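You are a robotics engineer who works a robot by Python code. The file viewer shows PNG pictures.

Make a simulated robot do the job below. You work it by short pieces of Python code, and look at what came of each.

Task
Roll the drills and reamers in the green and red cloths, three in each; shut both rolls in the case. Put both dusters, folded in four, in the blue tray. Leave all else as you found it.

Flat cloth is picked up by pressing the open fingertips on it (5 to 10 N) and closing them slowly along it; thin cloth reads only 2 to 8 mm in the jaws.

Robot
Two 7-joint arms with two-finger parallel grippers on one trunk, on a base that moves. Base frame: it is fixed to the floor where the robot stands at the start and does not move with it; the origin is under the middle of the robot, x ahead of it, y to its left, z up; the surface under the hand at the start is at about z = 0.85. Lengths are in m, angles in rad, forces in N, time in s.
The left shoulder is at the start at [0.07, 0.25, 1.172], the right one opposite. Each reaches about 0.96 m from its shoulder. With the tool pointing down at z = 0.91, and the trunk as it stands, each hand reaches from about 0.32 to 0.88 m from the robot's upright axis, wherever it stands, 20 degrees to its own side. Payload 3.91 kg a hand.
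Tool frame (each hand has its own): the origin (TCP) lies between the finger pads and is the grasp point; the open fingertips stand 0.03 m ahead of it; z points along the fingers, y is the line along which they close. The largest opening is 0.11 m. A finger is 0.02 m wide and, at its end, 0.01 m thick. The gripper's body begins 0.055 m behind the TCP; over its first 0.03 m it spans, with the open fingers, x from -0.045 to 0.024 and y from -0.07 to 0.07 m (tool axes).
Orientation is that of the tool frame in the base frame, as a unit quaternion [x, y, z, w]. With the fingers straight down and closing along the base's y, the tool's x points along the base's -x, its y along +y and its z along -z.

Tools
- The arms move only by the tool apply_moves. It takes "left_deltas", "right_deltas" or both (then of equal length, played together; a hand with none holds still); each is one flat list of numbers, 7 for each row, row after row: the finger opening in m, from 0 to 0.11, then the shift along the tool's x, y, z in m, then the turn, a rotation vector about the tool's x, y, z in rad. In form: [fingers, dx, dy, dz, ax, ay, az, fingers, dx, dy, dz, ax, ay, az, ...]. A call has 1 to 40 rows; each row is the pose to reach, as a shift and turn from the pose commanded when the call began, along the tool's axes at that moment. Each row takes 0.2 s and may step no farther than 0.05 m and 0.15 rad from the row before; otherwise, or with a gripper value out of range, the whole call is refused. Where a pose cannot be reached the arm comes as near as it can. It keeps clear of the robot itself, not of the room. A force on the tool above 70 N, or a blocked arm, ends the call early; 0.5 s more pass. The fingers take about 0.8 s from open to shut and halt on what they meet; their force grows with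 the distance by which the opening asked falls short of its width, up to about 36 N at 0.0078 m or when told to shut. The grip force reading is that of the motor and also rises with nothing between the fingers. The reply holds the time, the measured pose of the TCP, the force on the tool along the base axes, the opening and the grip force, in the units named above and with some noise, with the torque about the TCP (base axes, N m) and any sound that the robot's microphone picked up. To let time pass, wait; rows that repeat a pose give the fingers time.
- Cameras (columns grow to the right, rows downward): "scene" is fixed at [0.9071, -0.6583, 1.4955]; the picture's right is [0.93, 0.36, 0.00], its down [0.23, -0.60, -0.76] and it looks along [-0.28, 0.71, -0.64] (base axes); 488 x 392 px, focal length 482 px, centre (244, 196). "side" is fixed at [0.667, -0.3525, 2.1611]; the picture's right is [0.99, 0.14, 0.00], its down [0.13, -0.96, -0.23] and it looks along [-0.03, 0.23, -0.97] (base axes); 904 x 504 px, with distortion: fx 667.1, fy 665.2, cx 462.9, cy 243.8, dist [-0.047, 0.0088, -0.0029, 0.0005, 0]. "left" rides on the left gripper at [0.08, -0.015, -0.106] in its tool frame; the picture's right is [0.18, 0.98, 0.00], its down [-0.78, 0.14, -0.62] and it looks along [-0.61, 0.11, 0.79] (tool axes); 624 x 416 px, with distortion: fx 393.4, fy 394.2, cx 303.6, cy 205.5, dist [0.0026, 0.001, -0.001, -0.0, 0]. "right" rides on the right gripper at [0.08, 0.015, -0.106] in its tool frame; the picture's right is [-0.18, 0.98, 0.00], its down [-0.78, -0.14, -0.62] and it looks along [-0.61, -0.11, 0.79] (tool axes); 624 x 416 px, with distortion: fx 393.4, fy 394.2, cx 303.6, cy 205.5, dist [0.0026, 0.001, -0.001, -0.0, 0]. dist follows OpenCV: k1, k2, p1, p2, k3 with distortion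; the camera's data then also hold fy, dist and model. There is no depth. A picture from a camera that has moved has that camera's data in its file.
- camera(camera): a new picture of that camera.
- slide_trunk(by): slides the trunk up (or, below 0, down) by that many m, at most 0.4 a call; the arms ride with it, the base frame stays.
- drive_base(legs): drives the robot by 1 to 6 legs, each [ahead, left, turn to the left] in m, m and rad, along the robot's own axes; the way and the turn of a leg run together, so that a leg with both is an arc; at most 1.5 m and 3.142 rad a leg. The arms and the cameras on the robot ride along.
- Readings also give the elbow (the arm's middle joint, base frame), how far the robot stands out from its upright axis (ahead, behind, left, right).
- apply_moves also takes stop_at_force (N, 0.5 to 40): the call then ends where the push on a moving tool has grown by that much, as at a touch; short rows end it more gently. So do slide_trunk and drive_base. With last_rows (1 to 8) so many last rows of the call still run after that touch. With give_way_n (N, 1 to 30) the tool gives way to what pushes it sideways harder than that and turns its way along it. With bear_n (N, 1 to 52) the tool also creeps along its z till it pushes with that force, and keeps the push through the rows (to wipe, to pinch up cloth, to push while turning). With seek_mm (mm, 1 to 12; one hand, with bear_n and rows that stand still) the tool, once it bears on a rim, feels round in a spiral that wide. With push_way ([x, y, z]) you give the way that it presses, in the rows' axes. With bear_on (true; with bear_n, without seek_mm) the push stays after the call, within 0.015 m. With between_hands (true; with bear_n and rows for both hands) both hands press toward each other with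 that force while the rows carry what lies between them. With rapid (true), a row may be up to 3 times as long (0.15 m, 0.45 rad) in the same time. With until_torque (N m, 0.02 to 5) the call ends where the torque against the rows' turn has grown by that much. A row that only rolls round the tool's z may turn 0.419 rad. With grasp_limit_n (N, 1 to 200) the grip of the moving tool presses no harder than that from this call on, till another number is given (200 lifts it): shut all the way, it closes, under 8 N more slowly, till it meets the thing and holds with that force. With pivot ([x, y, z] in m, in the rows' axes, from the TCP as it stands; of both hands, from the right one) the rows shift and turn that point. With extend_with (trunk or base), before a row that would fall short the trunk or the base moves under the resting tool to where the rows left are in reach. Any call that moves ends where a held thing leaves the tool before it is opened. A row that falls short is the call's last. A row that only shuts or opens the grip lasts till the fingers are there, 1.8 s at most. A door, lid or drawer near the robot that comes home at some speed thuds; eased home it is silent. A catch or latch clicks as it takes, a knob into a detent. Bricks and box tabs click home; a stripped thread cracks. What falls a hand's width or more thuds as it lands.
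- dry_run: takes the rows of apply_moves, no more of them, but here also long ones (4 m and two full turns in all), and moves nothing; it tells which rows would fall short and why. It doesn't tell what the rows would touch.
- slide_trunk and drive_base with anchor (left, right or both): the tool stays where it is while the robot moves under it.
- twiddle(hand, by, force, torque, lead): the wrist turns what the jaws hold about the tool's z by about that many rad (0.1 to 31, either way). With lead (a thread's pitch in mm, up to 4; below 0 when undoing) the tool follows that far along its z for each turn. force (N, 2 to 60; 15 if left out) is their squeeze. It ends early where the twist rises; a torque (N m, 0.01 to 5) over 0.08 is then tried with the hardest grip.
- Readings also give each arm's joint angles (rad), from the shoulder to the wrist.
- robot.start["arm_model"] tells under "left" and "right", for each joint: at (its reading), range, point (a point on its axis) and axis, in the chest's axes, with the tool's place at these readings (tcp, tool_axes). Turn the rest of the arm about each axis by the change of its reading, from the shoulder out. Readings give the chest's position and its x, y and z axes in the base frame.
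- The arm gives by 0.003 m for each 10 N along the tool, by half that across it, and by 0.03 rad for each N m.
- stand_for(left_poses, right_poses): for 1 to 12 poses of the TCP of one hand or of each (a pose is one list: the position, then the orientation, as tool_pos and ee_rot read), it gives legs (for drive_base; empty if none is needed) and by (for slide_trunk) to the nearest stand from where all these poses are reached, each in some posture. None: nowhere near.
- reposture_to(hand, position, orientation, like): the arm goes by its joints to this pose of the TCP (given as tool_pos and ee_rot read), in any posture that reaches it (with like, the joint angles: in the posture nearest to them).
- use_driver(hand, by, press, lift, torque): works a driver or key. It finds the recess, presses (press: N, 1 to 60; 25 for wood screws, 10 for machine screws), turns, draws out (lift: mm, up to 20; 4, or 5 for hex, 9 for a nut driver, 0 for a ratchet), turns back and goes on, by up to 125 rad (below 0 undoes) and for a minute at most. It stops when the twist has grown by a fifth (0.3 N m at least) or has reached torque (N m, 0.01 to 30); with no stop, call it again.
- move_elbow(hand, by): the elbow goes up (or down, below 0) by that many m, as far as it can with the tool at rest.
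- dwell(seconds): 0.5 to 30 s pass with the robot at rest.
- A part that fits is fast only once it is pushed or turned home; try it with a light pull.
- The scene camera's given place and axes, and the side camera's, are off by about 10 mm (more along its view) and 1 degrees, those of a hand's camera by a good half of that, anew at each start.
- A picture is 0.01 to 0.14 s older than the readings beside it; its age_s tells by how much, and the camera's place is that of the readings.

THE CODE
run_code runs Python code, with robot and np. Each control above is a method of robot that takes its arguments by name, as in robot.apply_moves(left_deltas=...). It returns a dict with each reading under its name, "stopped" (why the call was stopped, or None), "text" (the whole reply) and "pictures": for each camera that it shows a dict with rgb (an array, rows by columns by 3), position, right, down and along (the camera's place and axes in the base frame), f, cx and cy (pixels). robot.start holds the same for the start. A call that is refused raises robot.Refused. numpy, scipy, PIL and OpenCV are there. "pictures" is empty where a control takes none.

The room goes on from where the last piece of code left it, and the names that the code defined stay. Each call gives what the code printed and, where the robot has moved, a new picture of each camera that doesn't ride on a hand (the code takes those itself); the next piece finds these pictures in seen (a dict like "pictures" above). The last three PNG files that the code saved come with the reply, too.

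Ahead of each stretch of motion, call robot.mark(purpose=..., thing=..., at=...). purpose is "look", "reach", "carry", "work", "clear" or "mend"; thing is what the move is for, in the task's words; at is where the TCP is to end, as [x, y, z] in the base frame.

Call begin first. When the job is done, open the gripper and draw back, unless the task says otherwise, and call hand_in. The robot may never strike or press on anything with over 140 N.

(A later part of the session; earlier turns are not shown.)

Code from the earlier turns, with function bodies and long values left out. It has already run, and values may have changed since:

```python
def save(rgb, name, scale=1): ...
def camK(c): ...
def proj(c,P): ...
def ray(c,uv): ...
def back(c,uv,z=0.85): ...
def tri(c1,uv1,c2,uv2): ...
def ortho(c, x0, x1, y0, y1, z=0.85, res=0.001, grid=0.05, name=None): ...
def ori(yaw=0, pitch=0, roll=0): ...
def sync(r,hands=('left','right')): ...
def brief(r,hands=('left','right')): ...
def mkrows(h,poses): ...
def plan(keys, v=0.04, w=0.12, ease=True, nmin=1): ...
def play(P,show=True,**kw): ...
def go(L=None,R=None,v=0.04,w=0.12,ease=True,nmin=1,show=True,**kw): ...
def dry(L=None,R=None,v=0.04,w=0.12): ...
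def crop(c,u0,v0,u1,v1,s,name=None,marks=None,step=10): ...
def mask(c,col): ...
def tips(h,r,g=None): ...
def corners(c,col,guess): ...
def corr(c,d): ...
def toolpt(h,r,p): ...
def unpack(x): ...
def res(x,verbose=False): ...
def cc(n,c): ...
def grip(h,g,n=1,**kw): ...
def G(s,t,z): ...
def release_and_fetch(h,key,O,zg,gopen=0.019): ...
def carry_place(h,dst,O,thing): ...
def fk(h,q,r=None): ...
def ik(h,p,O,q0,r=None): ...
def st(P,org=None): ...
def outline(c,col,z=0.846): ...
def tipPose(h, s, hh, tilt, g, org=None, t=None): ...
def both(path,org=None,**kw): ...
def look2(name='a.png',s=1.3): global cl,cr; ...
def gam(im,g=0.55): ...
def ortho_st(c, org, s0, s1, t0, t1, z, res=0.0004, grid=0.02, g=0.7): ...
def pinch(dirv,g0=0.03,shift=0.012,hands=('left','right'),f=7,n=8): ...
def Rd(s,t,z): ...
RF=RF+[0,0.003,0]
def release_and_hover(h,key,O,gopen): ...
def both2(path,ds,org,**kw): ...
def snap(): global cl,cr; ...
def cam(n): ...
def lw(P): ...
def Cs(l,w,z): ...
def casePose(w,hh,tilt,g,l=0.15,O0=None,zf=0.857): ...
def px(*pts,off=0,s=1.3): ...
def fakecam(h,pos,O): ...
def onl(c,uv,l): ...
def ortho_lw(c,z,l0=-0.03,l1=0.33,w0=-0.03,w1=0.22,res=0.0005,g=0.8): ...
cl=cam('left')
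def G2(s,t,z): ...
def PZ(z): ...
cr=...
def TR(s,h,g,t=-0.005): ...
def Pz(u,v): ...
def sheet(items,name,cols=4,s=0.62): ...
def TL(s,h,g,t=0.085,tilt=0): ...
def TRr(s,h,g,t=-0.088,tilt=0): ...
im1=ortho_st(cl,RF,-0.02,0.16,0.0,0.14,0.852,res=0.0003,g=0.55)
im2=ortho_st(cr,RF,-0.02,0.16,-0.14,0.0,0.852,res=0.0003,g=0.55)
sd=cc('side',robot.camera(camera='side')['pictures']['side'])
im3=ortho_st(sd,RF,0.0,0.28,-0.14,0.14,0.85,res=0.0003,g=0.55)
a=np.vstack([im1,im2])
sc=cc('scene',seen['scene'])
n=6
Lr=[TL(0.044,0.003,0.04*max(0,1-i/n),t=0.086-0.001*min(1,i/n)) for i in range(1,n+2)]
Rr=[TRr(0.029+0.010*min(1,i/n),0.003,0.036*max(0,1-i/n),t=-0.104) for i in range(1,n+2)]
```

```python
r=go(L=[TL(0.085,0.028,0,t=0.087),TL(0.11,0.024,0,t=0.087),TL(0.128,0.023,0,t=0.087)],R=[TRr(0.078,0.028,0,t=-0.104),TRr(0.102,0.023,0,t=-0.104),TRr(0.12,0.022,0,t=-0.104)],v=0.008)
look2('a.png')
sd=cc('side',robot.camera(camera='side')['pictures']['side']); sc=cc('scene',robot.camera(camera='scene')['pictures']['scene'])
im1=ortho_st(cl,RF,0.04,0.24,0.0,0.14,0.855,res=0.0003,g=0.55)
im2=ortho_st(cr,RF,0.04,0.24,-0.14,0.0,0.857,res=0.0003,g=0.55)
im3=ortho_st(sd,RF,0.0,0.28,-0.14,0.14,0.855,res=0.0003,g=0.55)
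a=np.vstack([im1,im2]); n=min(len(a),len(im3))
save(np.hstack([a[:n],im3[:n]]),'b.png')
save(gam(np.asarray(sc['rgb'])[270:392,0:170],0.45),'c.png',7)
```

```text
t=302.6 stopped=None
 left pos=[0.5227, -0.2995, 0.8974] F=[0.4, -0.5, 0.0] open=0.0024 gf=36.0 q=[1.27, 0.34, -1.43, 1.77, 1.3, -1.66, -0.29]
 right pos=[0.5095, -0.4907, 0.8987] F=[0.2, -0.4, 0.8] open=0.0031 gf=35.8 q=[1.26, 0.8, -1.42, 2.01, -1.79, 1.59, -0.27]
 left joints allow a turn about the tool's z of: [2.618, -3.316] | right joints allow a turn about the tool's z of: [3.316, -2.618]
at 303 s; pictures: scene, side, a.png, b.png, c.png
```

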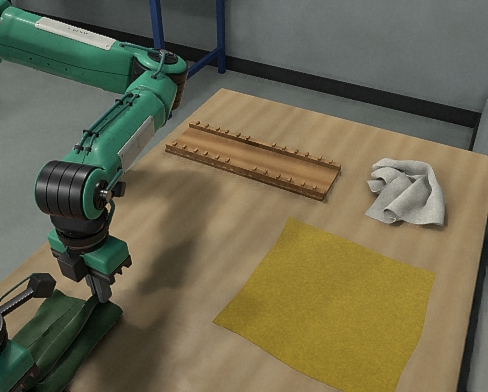

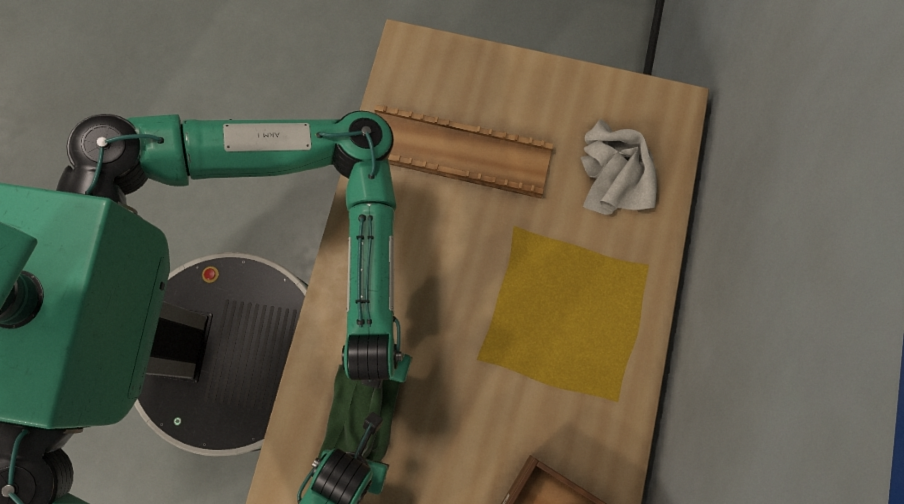

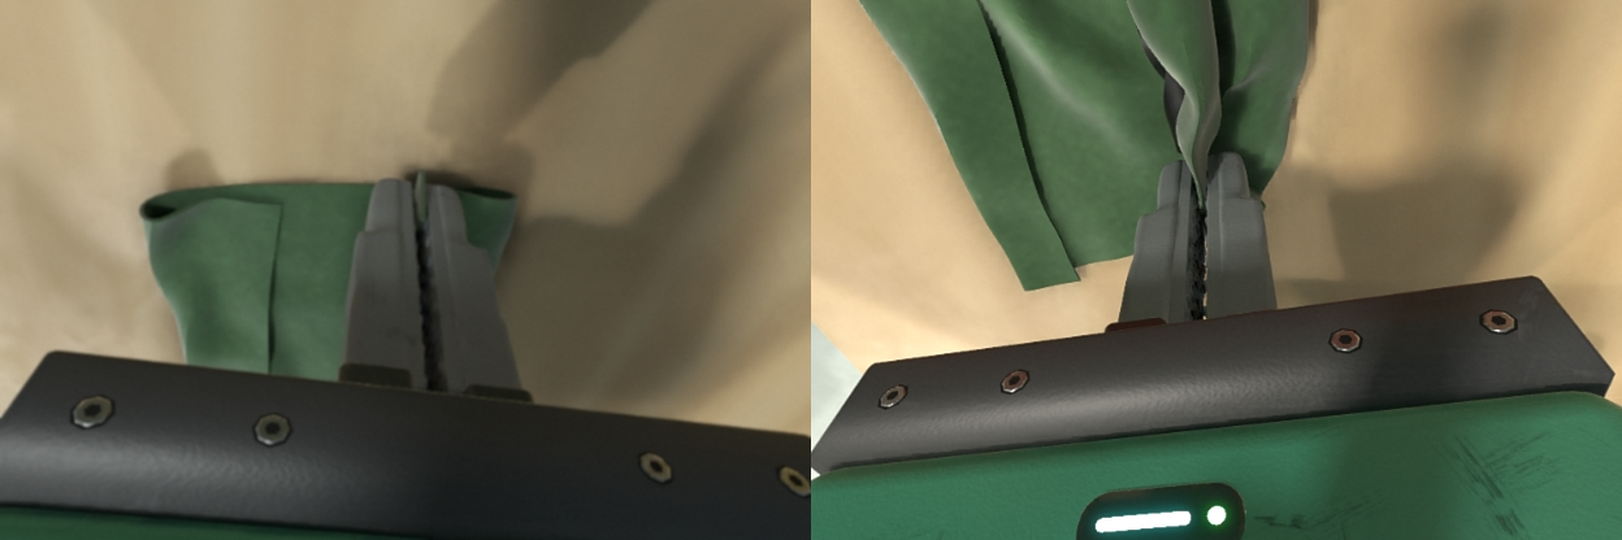

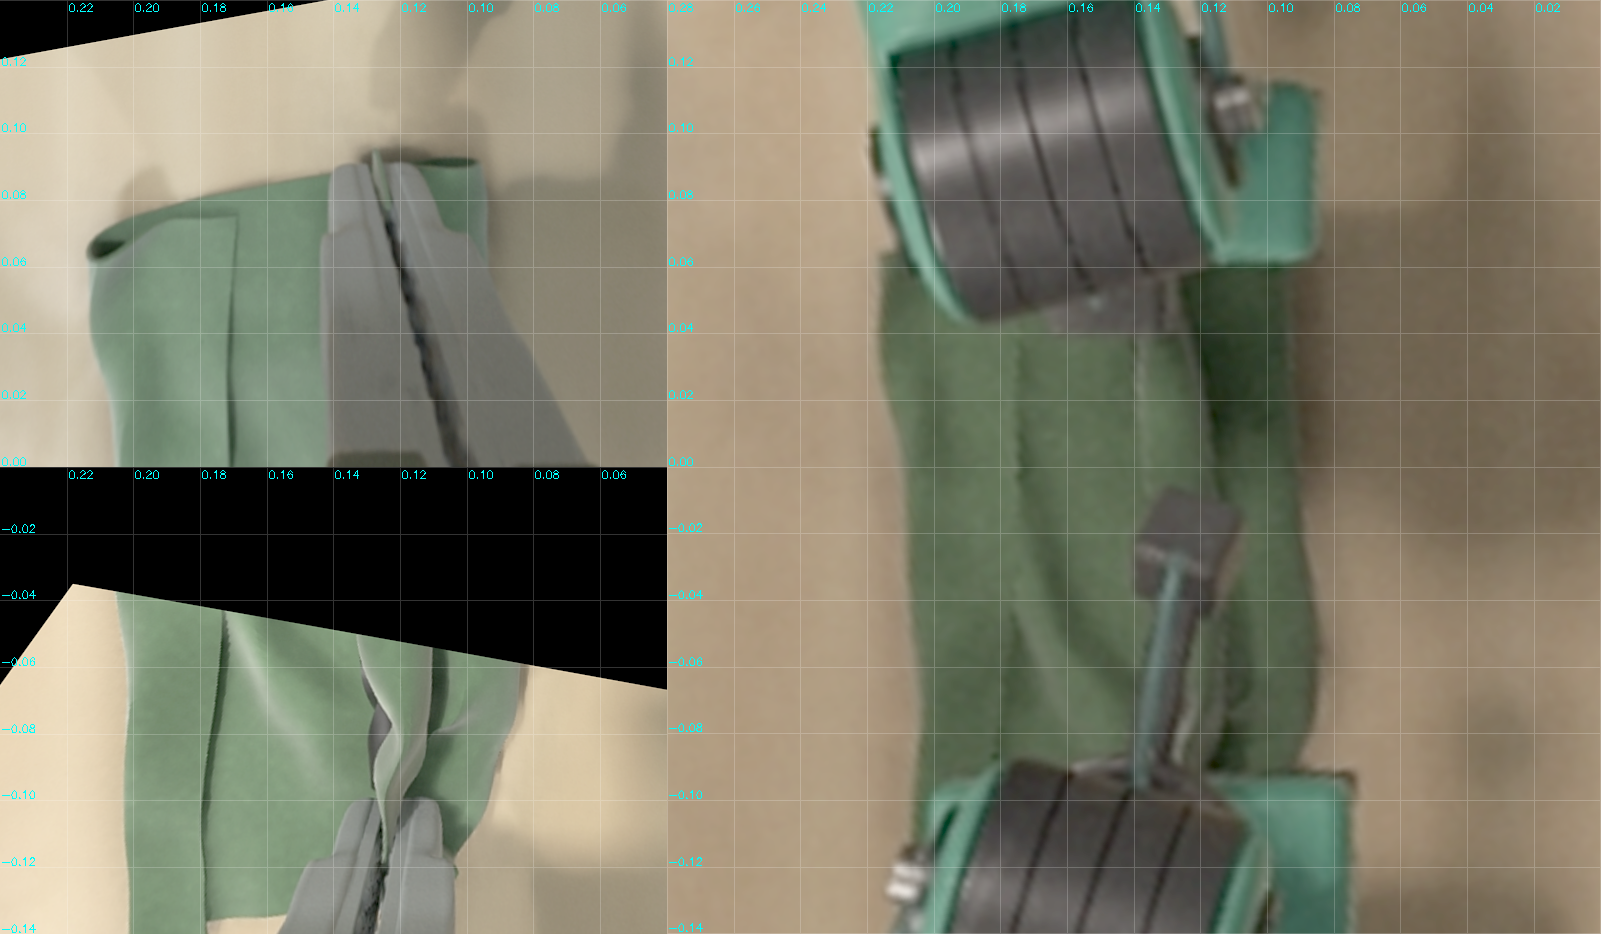

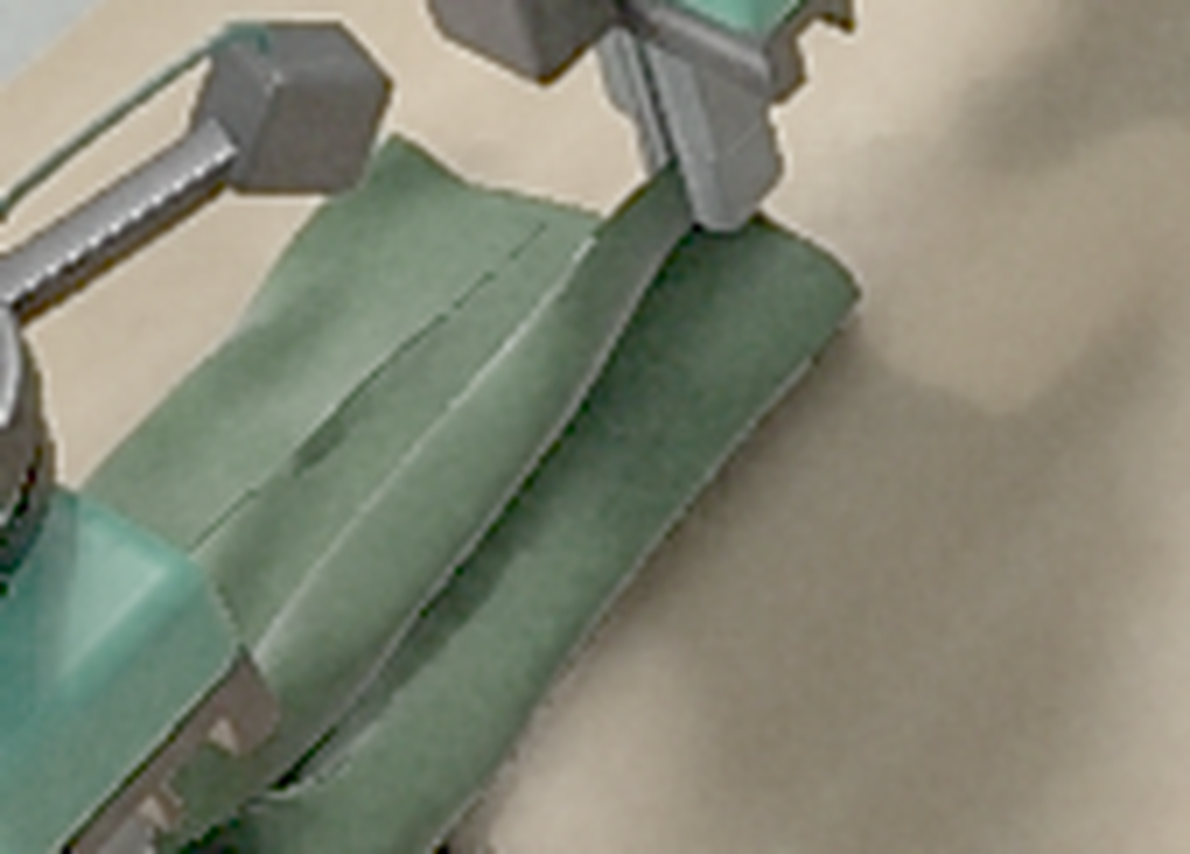

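```python
r=go(L=[TL(0.146,0.0215,0,t=0.087)],R=[TRr(0.138,0.021,0,t=-0.104)],v=0.008,show=False)
n=4
r=play({'left':[TL(0.146+0.019*i/n,0.0215,0.04*i/n,t=0.087) for i in range(1,n+1)],'right':[TRr(0.138+0.019*i/n,0.021,0.04*i/n,t=-0.104) for i in range(1,n+1)]})
def views(s0=0.04,s1=0.28,z=0.855):
    global sd,sc
    look2('a.png')
    sd=cc('side',robot.camera(camera='side')['pictures']['side']); sc=cc('scene',robot.camera(camera='scene')['pictures']['scene'])
    im1=ortho_st(cl,RF,s0,s1,0.0,0.14,z,res=0.0003,g=0.55)
    im2=ortho_st(cr,RF,s0,s1,-0.16,0.0,z+0.002,res=0.0003,g=0.55)
    im3=ortho_st(sd,RF,s0,s1,-0.16,0.14,z,res=0.0003,g=0.55)
    a=np.vstack([im1,im2]); n=min(len(a),len(im3))
    save(np.hstack([a[:n],im3[:n]]),'b.png')
    save(gam(np.asarray(sc['rgb'])[270:392,0:170],0.45),'c.png',7)
views()
```

```text
t=304.9 stopped=None
 left pos=[0.4859, -0.2959, 0.8956] F=[0.4, -0.3, -0.1] open=0.0400 gf=0.1 q=[1.25, 0.36, -1.44, 1.88, 1.29, -1.68, -0.2]
 right pos=[0.4726, -0.4866, 0.897] F=[0.2, -0.1, 0.0] open=0.0405 gf=0.1 q=[1.24, 0.83, -1.43, 2.12, -1.81, 1.6, -0.19]
 left joints allow a turn about the tool's z of: [2.793, -3.316] | right joints allow a turn about the tool's z of: [3.316, -2.793]
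at 305 s; pictures: scene, side, a.png, b.png, c.png
```

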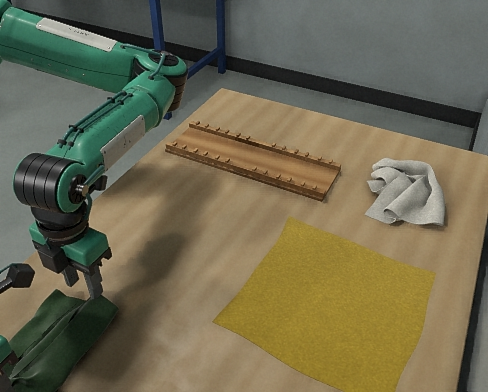

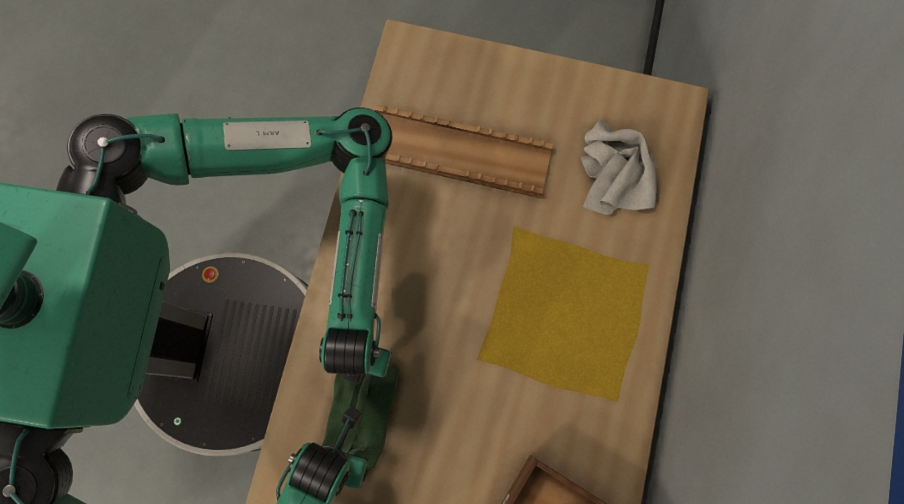

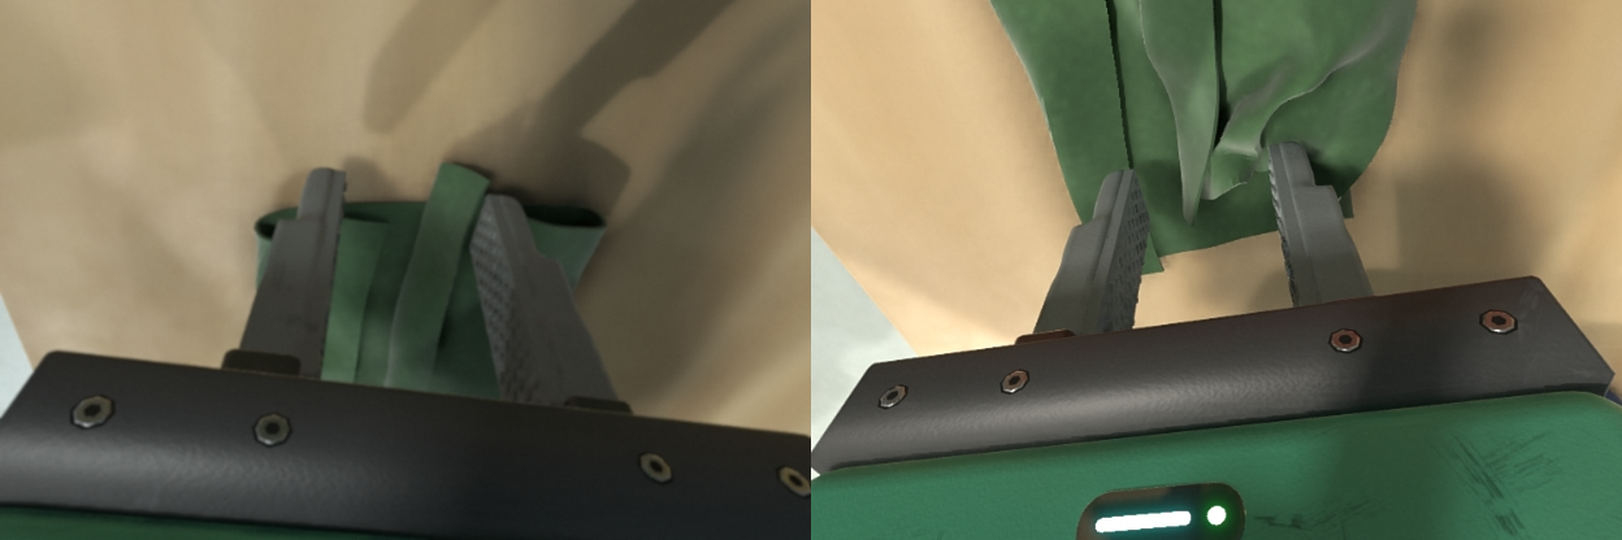

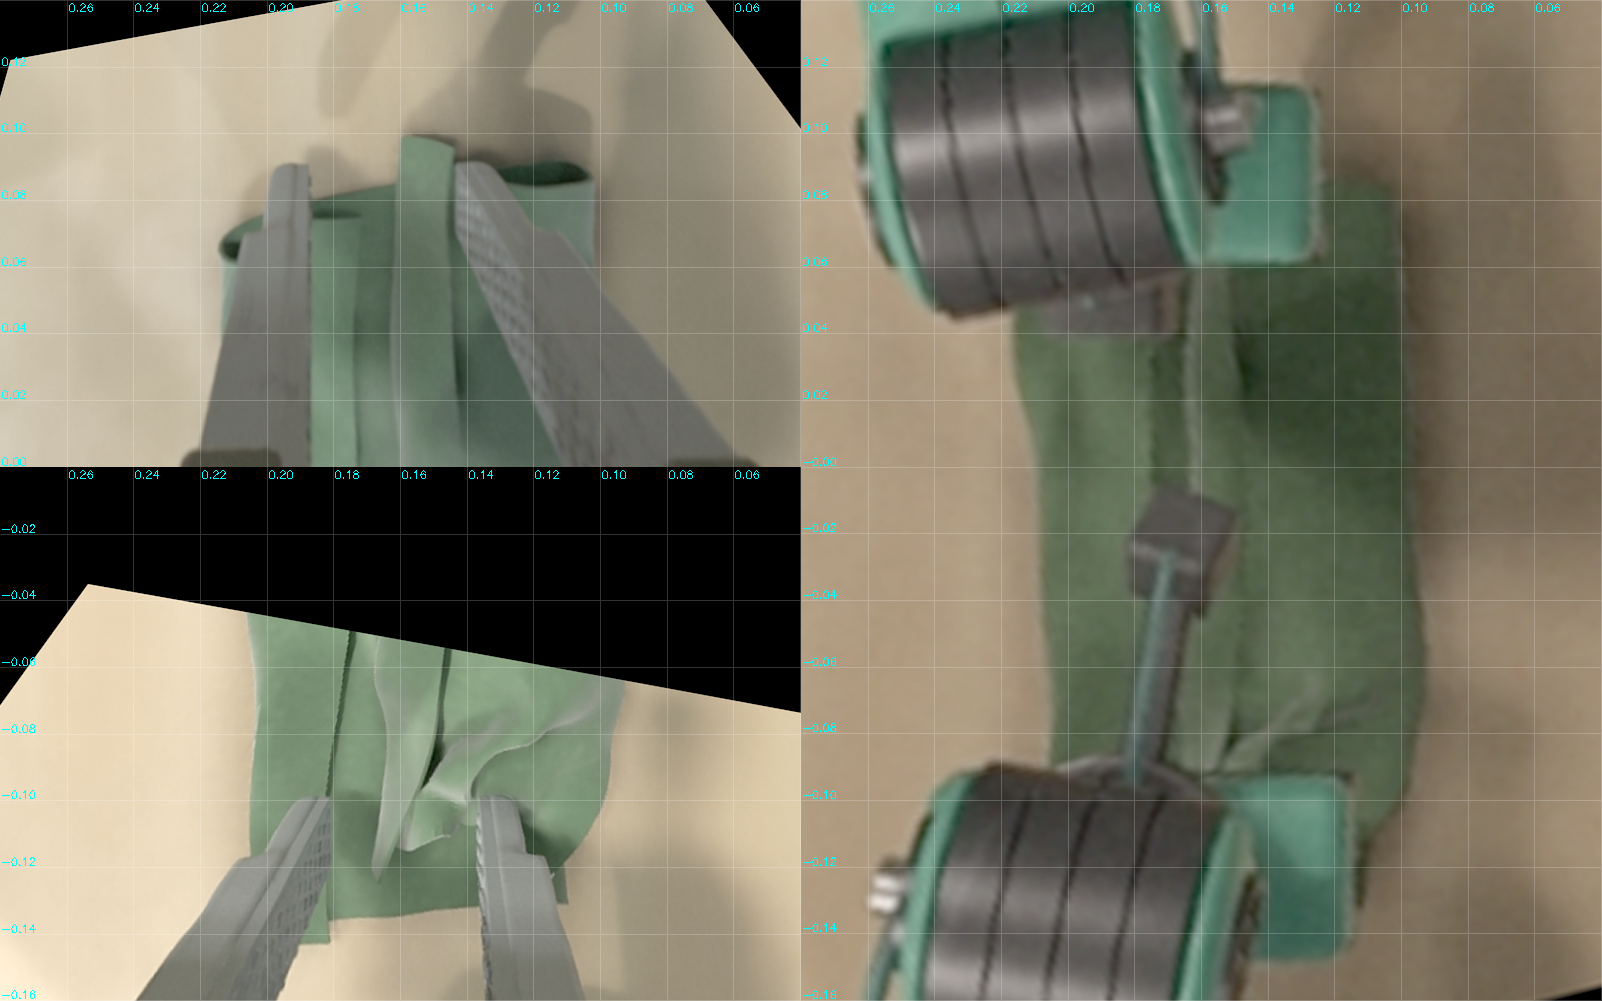

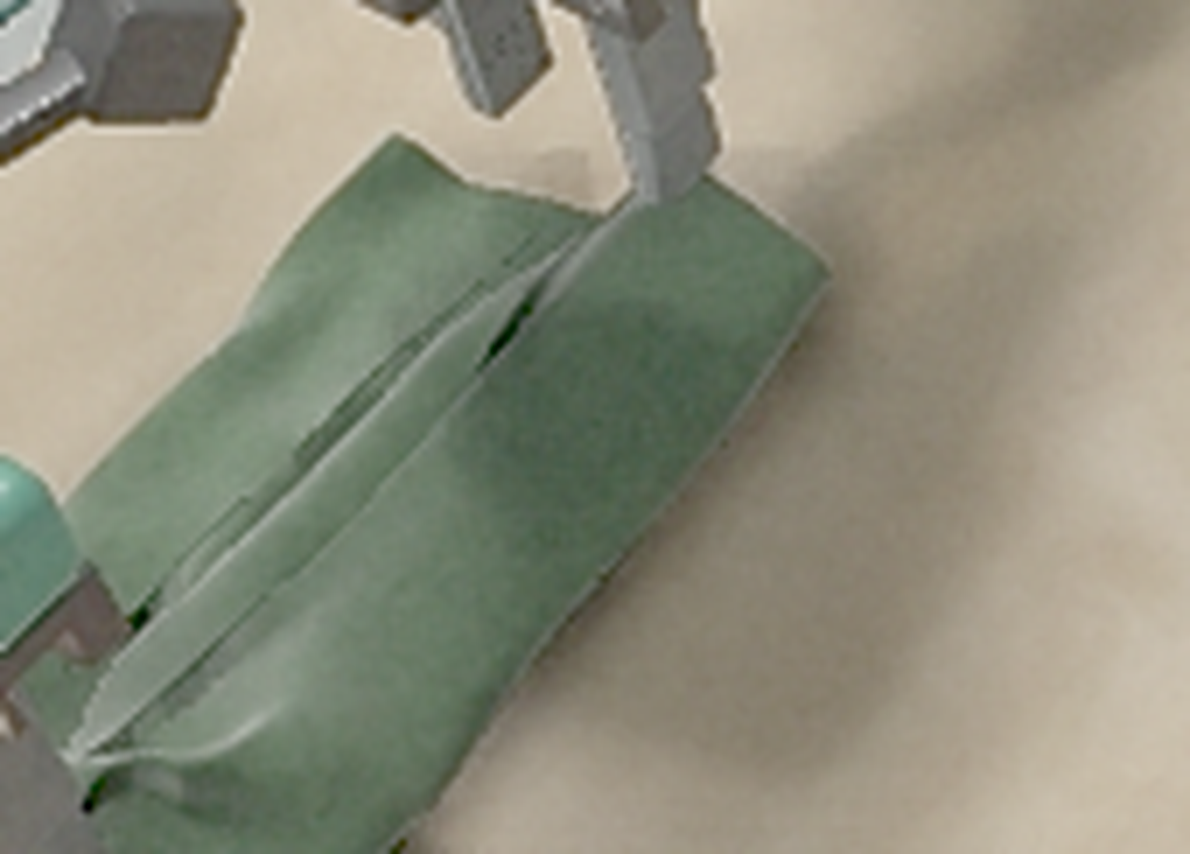

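```python
robot.mark(purpose='work',thing='green cloth',at=list(TL(0.21,0.02,0,t=0.08)[0]))
r=go(L=[TL(0.177,0.019,0.04,t=0.085),TL(0.192,0.016,0.04,t=0.082),TL(0.208,0.017,0.036,t=0.078)],R=[TRr(0.171,0.018,0.04,t=-0.103),TRr(0.189,0.015,0.04,t=-0.102),TRr(0.208,0.016,0.036,t=-0.104)],v=0.008)
views()
```

```text
t=306.9 stopped=None
 left pos=[0.4421, -0.3001, 0.8915] F=[0.6, -0.3, -0.1] open=0.0361 gf=0.2 q=[1.22, 0.36, -1.45, 1.99, 1.27, -1.7, -0.09]
 right pos=[0.4212, -0.481, 0.8933] F=[-0.2, -0.1, -0.1] open=0.0374 gf=0.1 q=[1.21, 0.85, -1.44, 2.26, -1.84, 1.61, -0.07]
 left joints allow a turn about the tool's z of: [2.967, -3.142] | right joints allow a turn about the tool's z of: [3.142, -2.967]
at 307 s; pictures: scene, side, a.png, b.png, c.png
```

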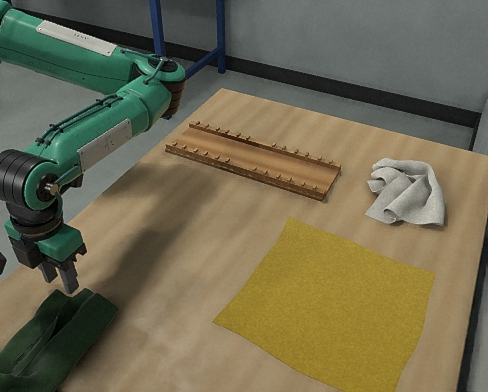

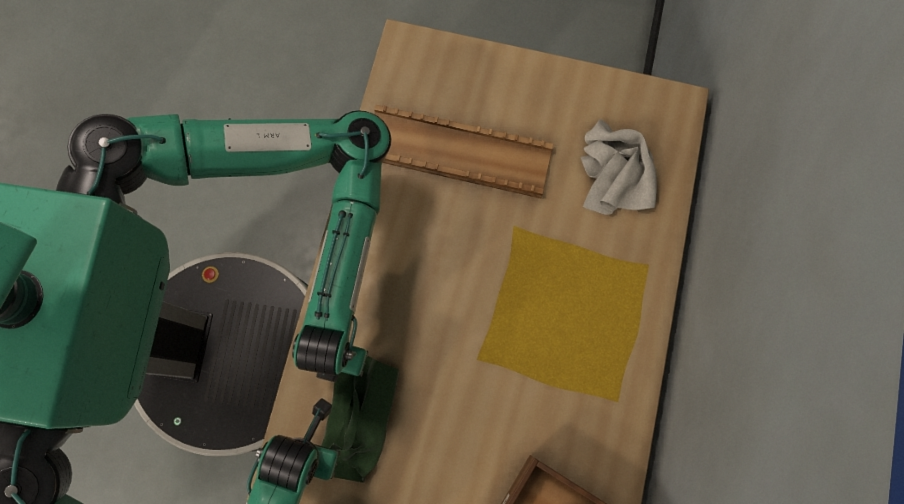

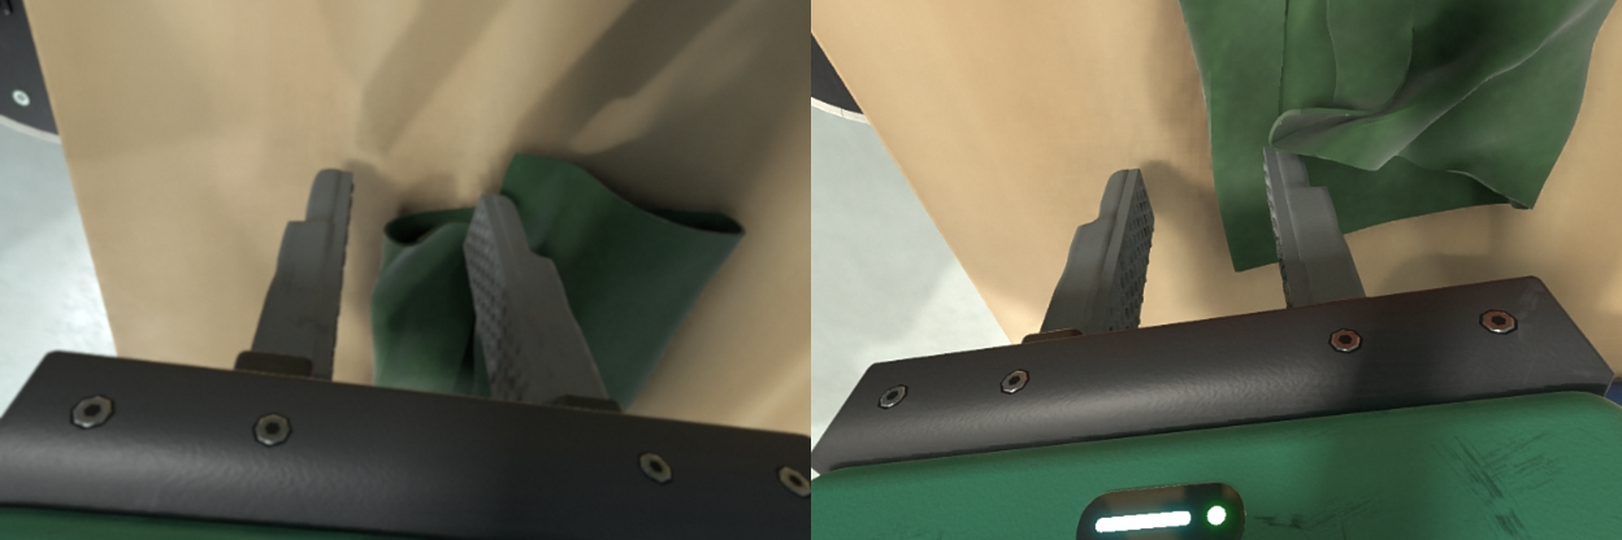

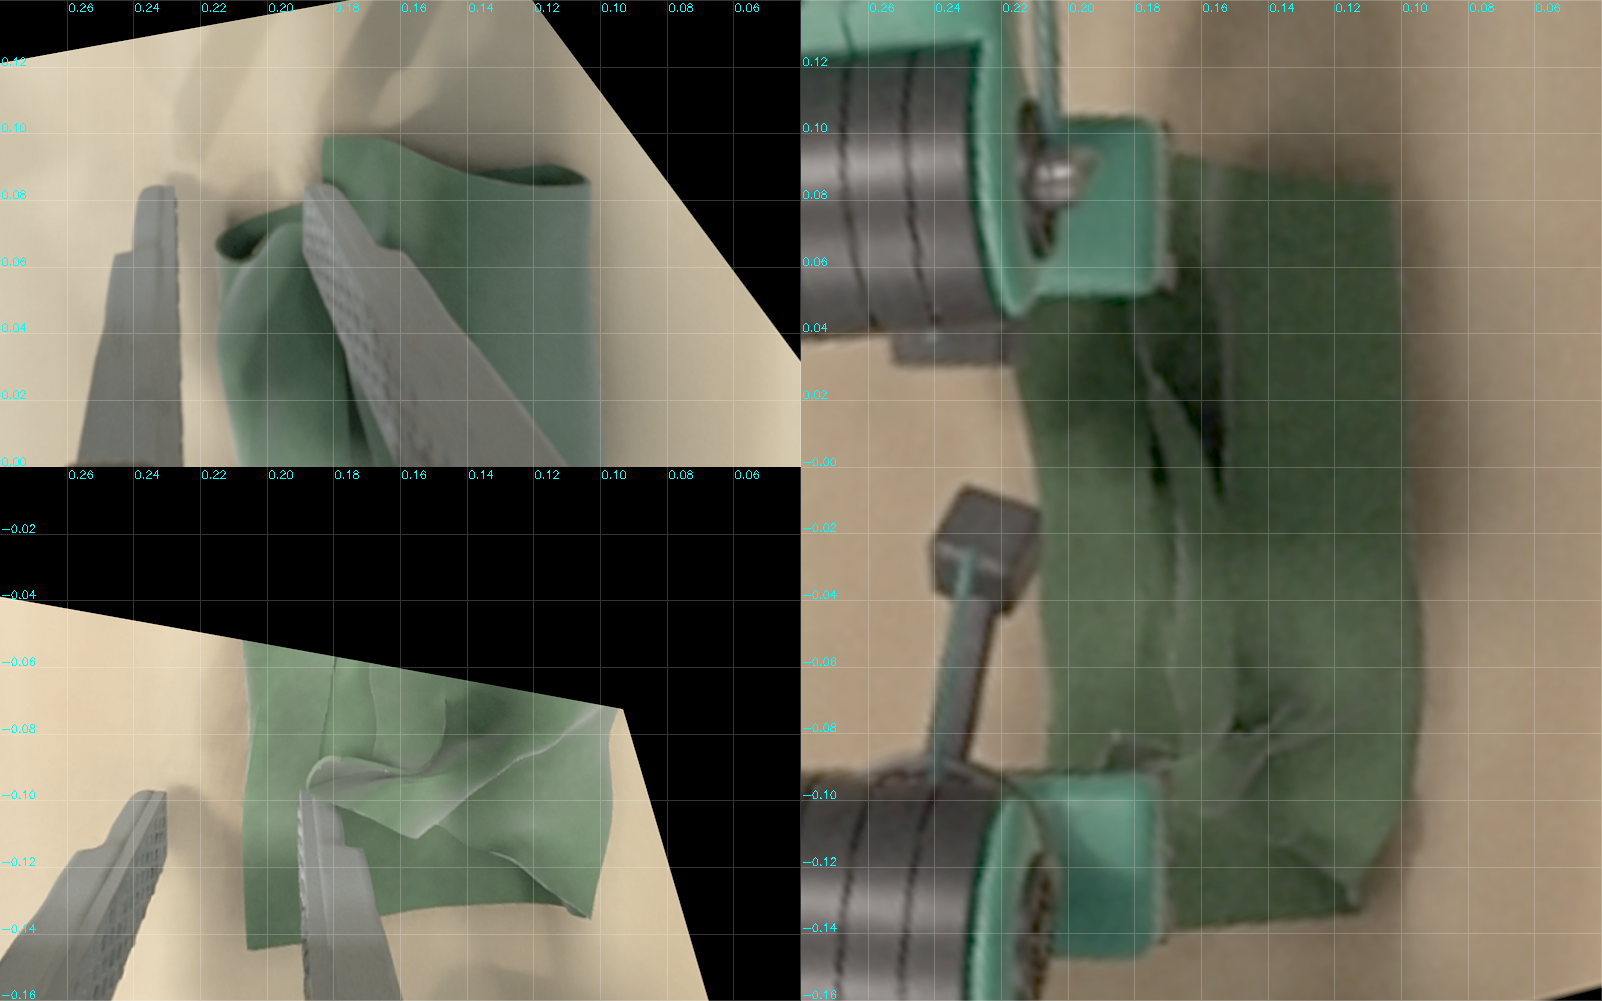

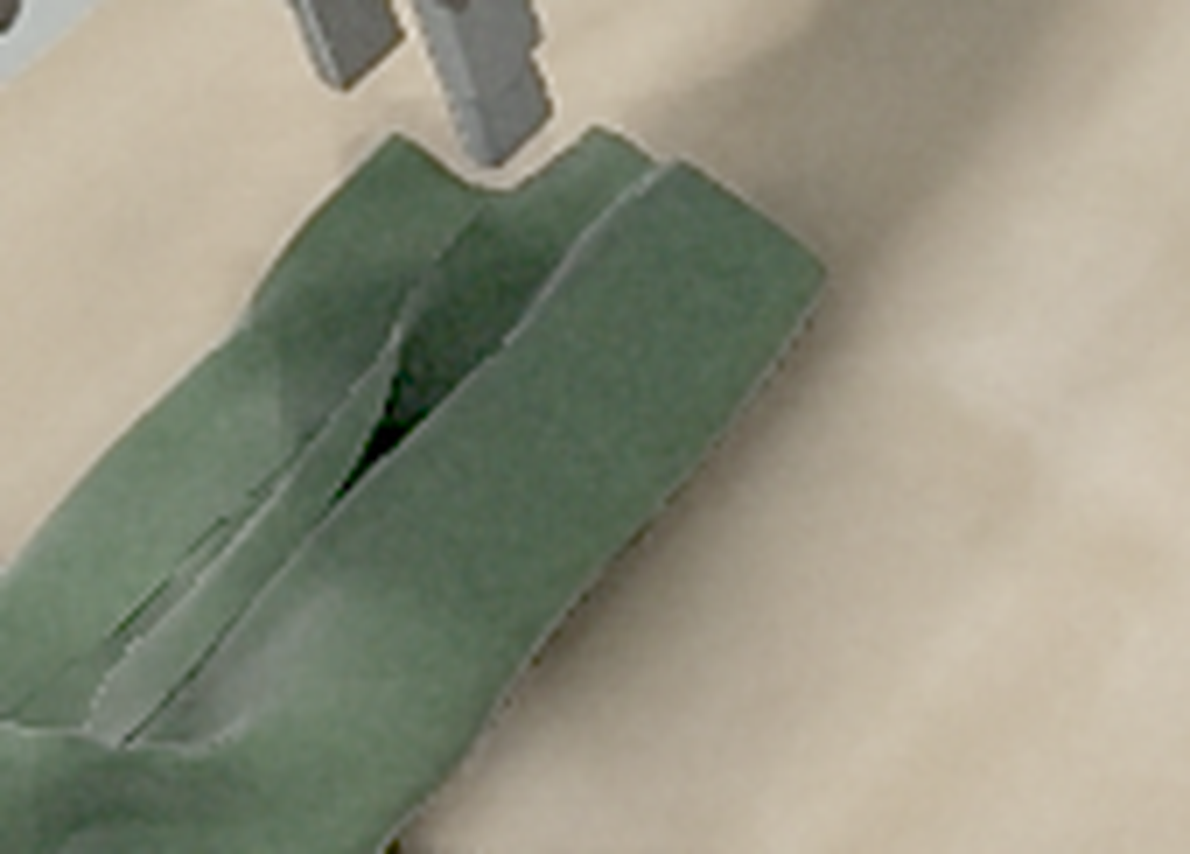

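```python
def sh(P): return np.round(np.r_[st(P,RF)[0],P[2]-0.845],4)
def line_sh(obs,ts):
    # obs: [(cam, polyline px)] -> for each t the (s,h) where the two sheets of rays meet
    for t in ts:
        L=[]
        for c,pl in obs:
            pts=[]
            for z in (0.845,0.875):
                Q=st(np.array([back(c,p,z) for p in pl]),RF); o=np.argsort(Q[:,1])
                pts.append(np.interp(t,Q[o,1],Q[o,0],left=np.nan,right=np.nan))
            L.append(pts)
        print(t,np.round(L,4).tolist())
zs=[0.853,0.859,0.865]
rows=[]
for z in zs:
    rows.append(np.hstack([ortho_st(c,RF,0.10,0.22,-0.11,0.03,z,res=0.0004,grid=0.01,g=0.5) for c in (sd,sc,cr)]))
save(np.vstack(rows),'a.png',1.5)
save(gam(np.asarray(cr['rgb'])[0:220,270:620],0.7),'b.png',4)
```

```text
at 307 s; pictures: a.png, b.png
```

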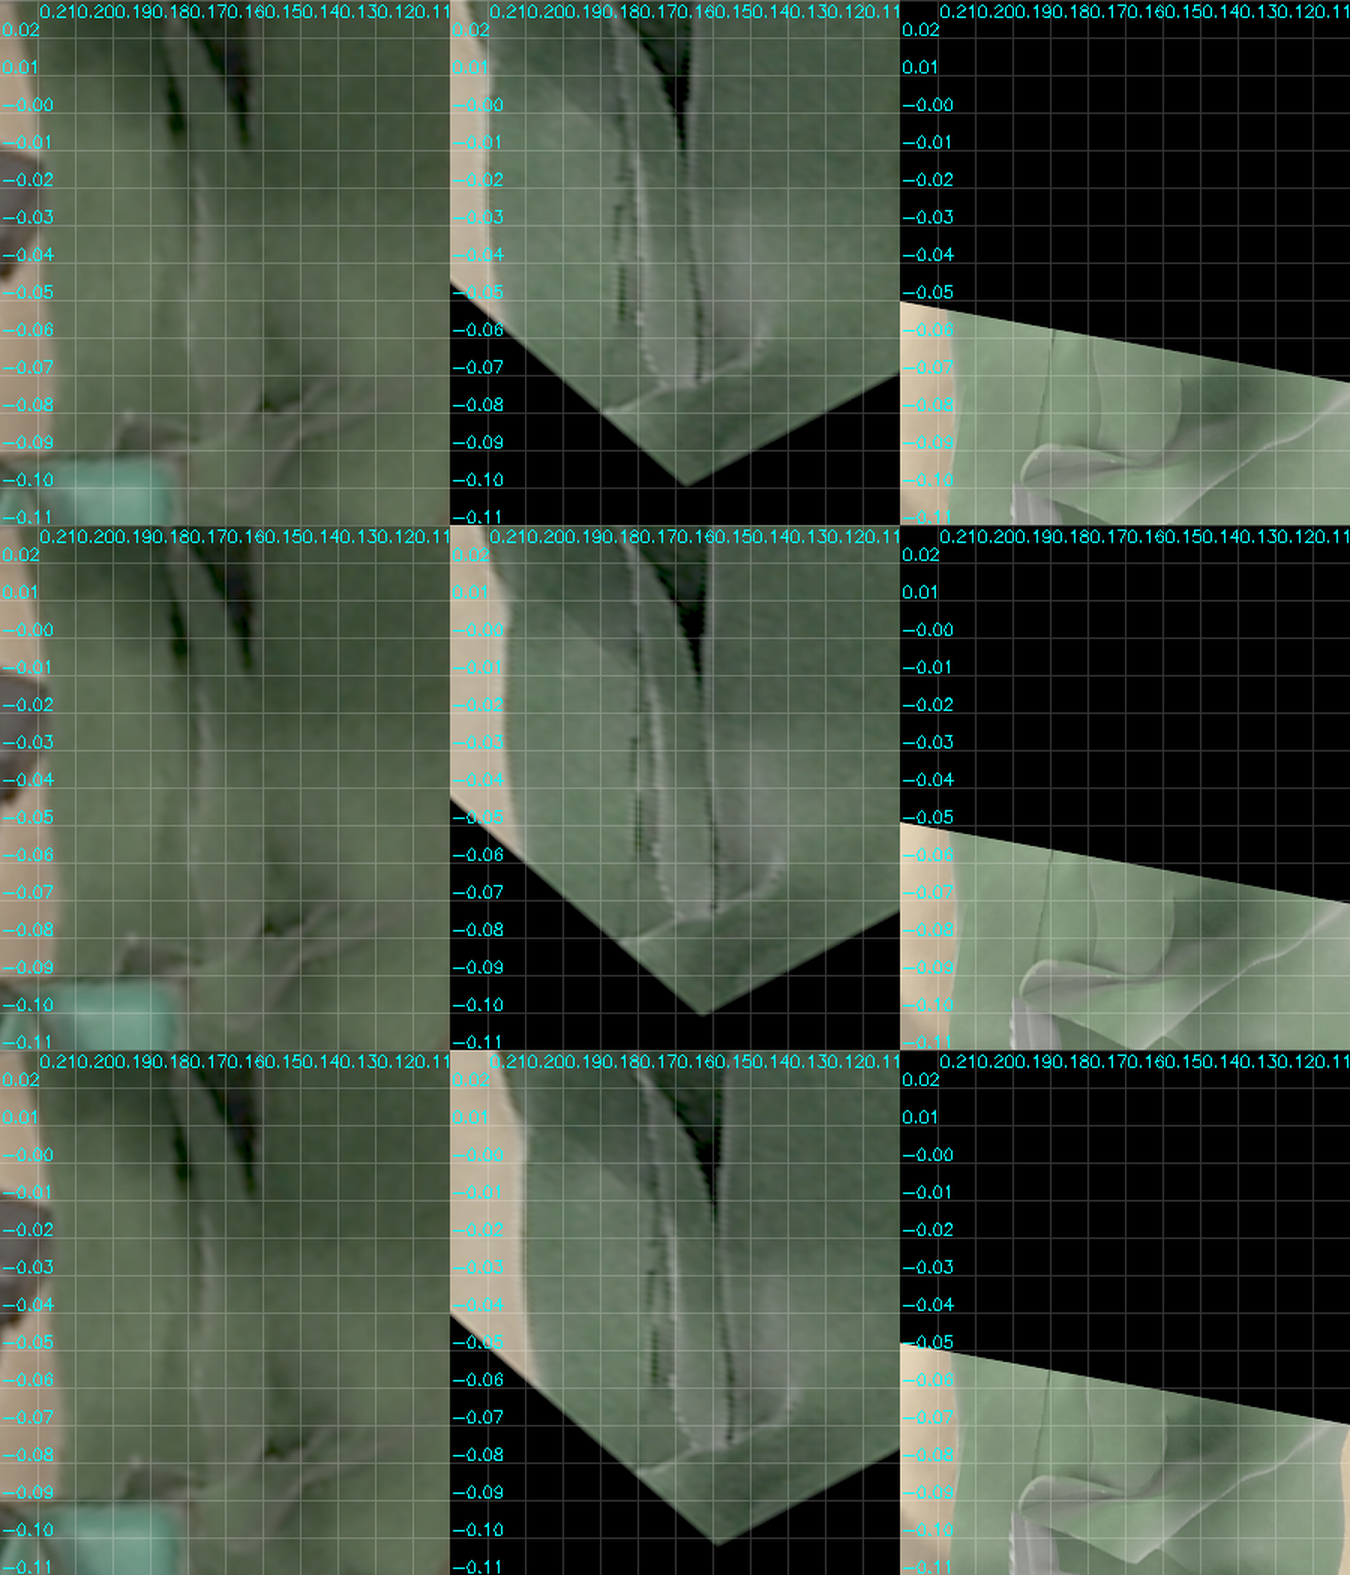

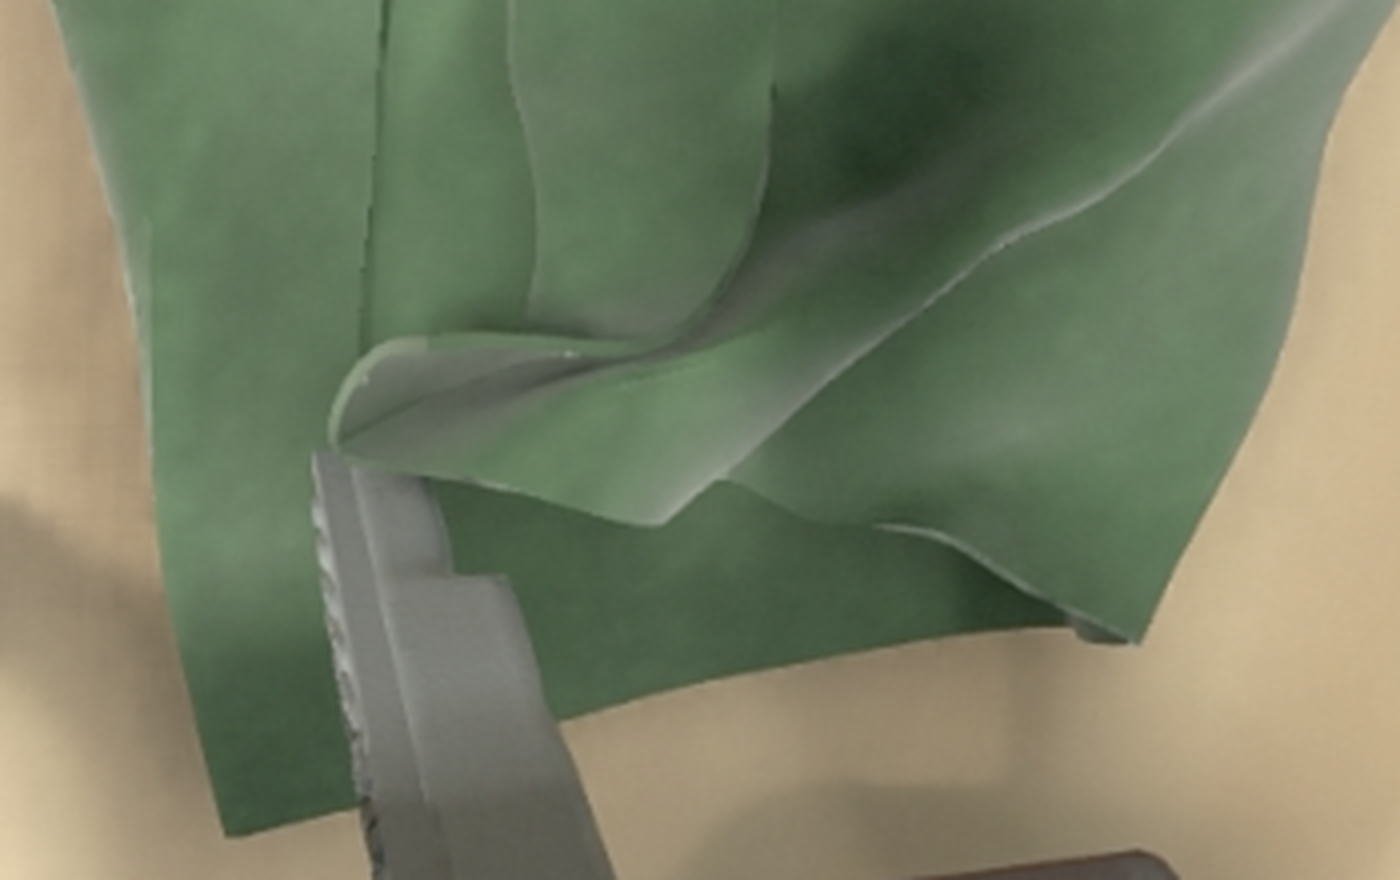

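```python
robot.mark(purpose='work',thing='green roll',at=list(TL(0.105,0.02,0,t=0.01)[0]))
r=go(L=[TL(0.195,0.034,0.025,t=0.074),TL(0.16,0.04,0.008,t=0.035),TL(0.147,0.032,0.006,t=0.012),TL(0.147,0.023,0.006,t=0.01)],
     R=[TRr(0.206,0.017,0.03,t=-0.135),TRr(0.195,0.026,0.015,t=-0.16),TRr(0.188,0.03,0.006,t=-0.168),TRr(0.186,0.03,0.004,t=-0.168)],v=[0.02,0.025,0.018,0.008],show=False)
p0=TL(0.147,0.023,0.006,t=0.01)
r=play({'left':[p0]*3+[TL(0.147-0.04*i/6,0.023,0.006,t=0.01) for i in range(1,7)]},bear_n=3)
views()
```

```text
t=311.6 stopped=None
 left pos=[0.5352, -0.3796, 0.8932] F=[0.1, 0.3, 3.7] open=0.0066 gf=0.0 q=[1.27, 0.14, -1.43, 1.57, 1.28, -1.67, -0.29]
 left joints allow a turn about the tool's z of: [2.618, -3.491]
at 312 s; pictures: scene, side, a.png, b.png, c.png
```

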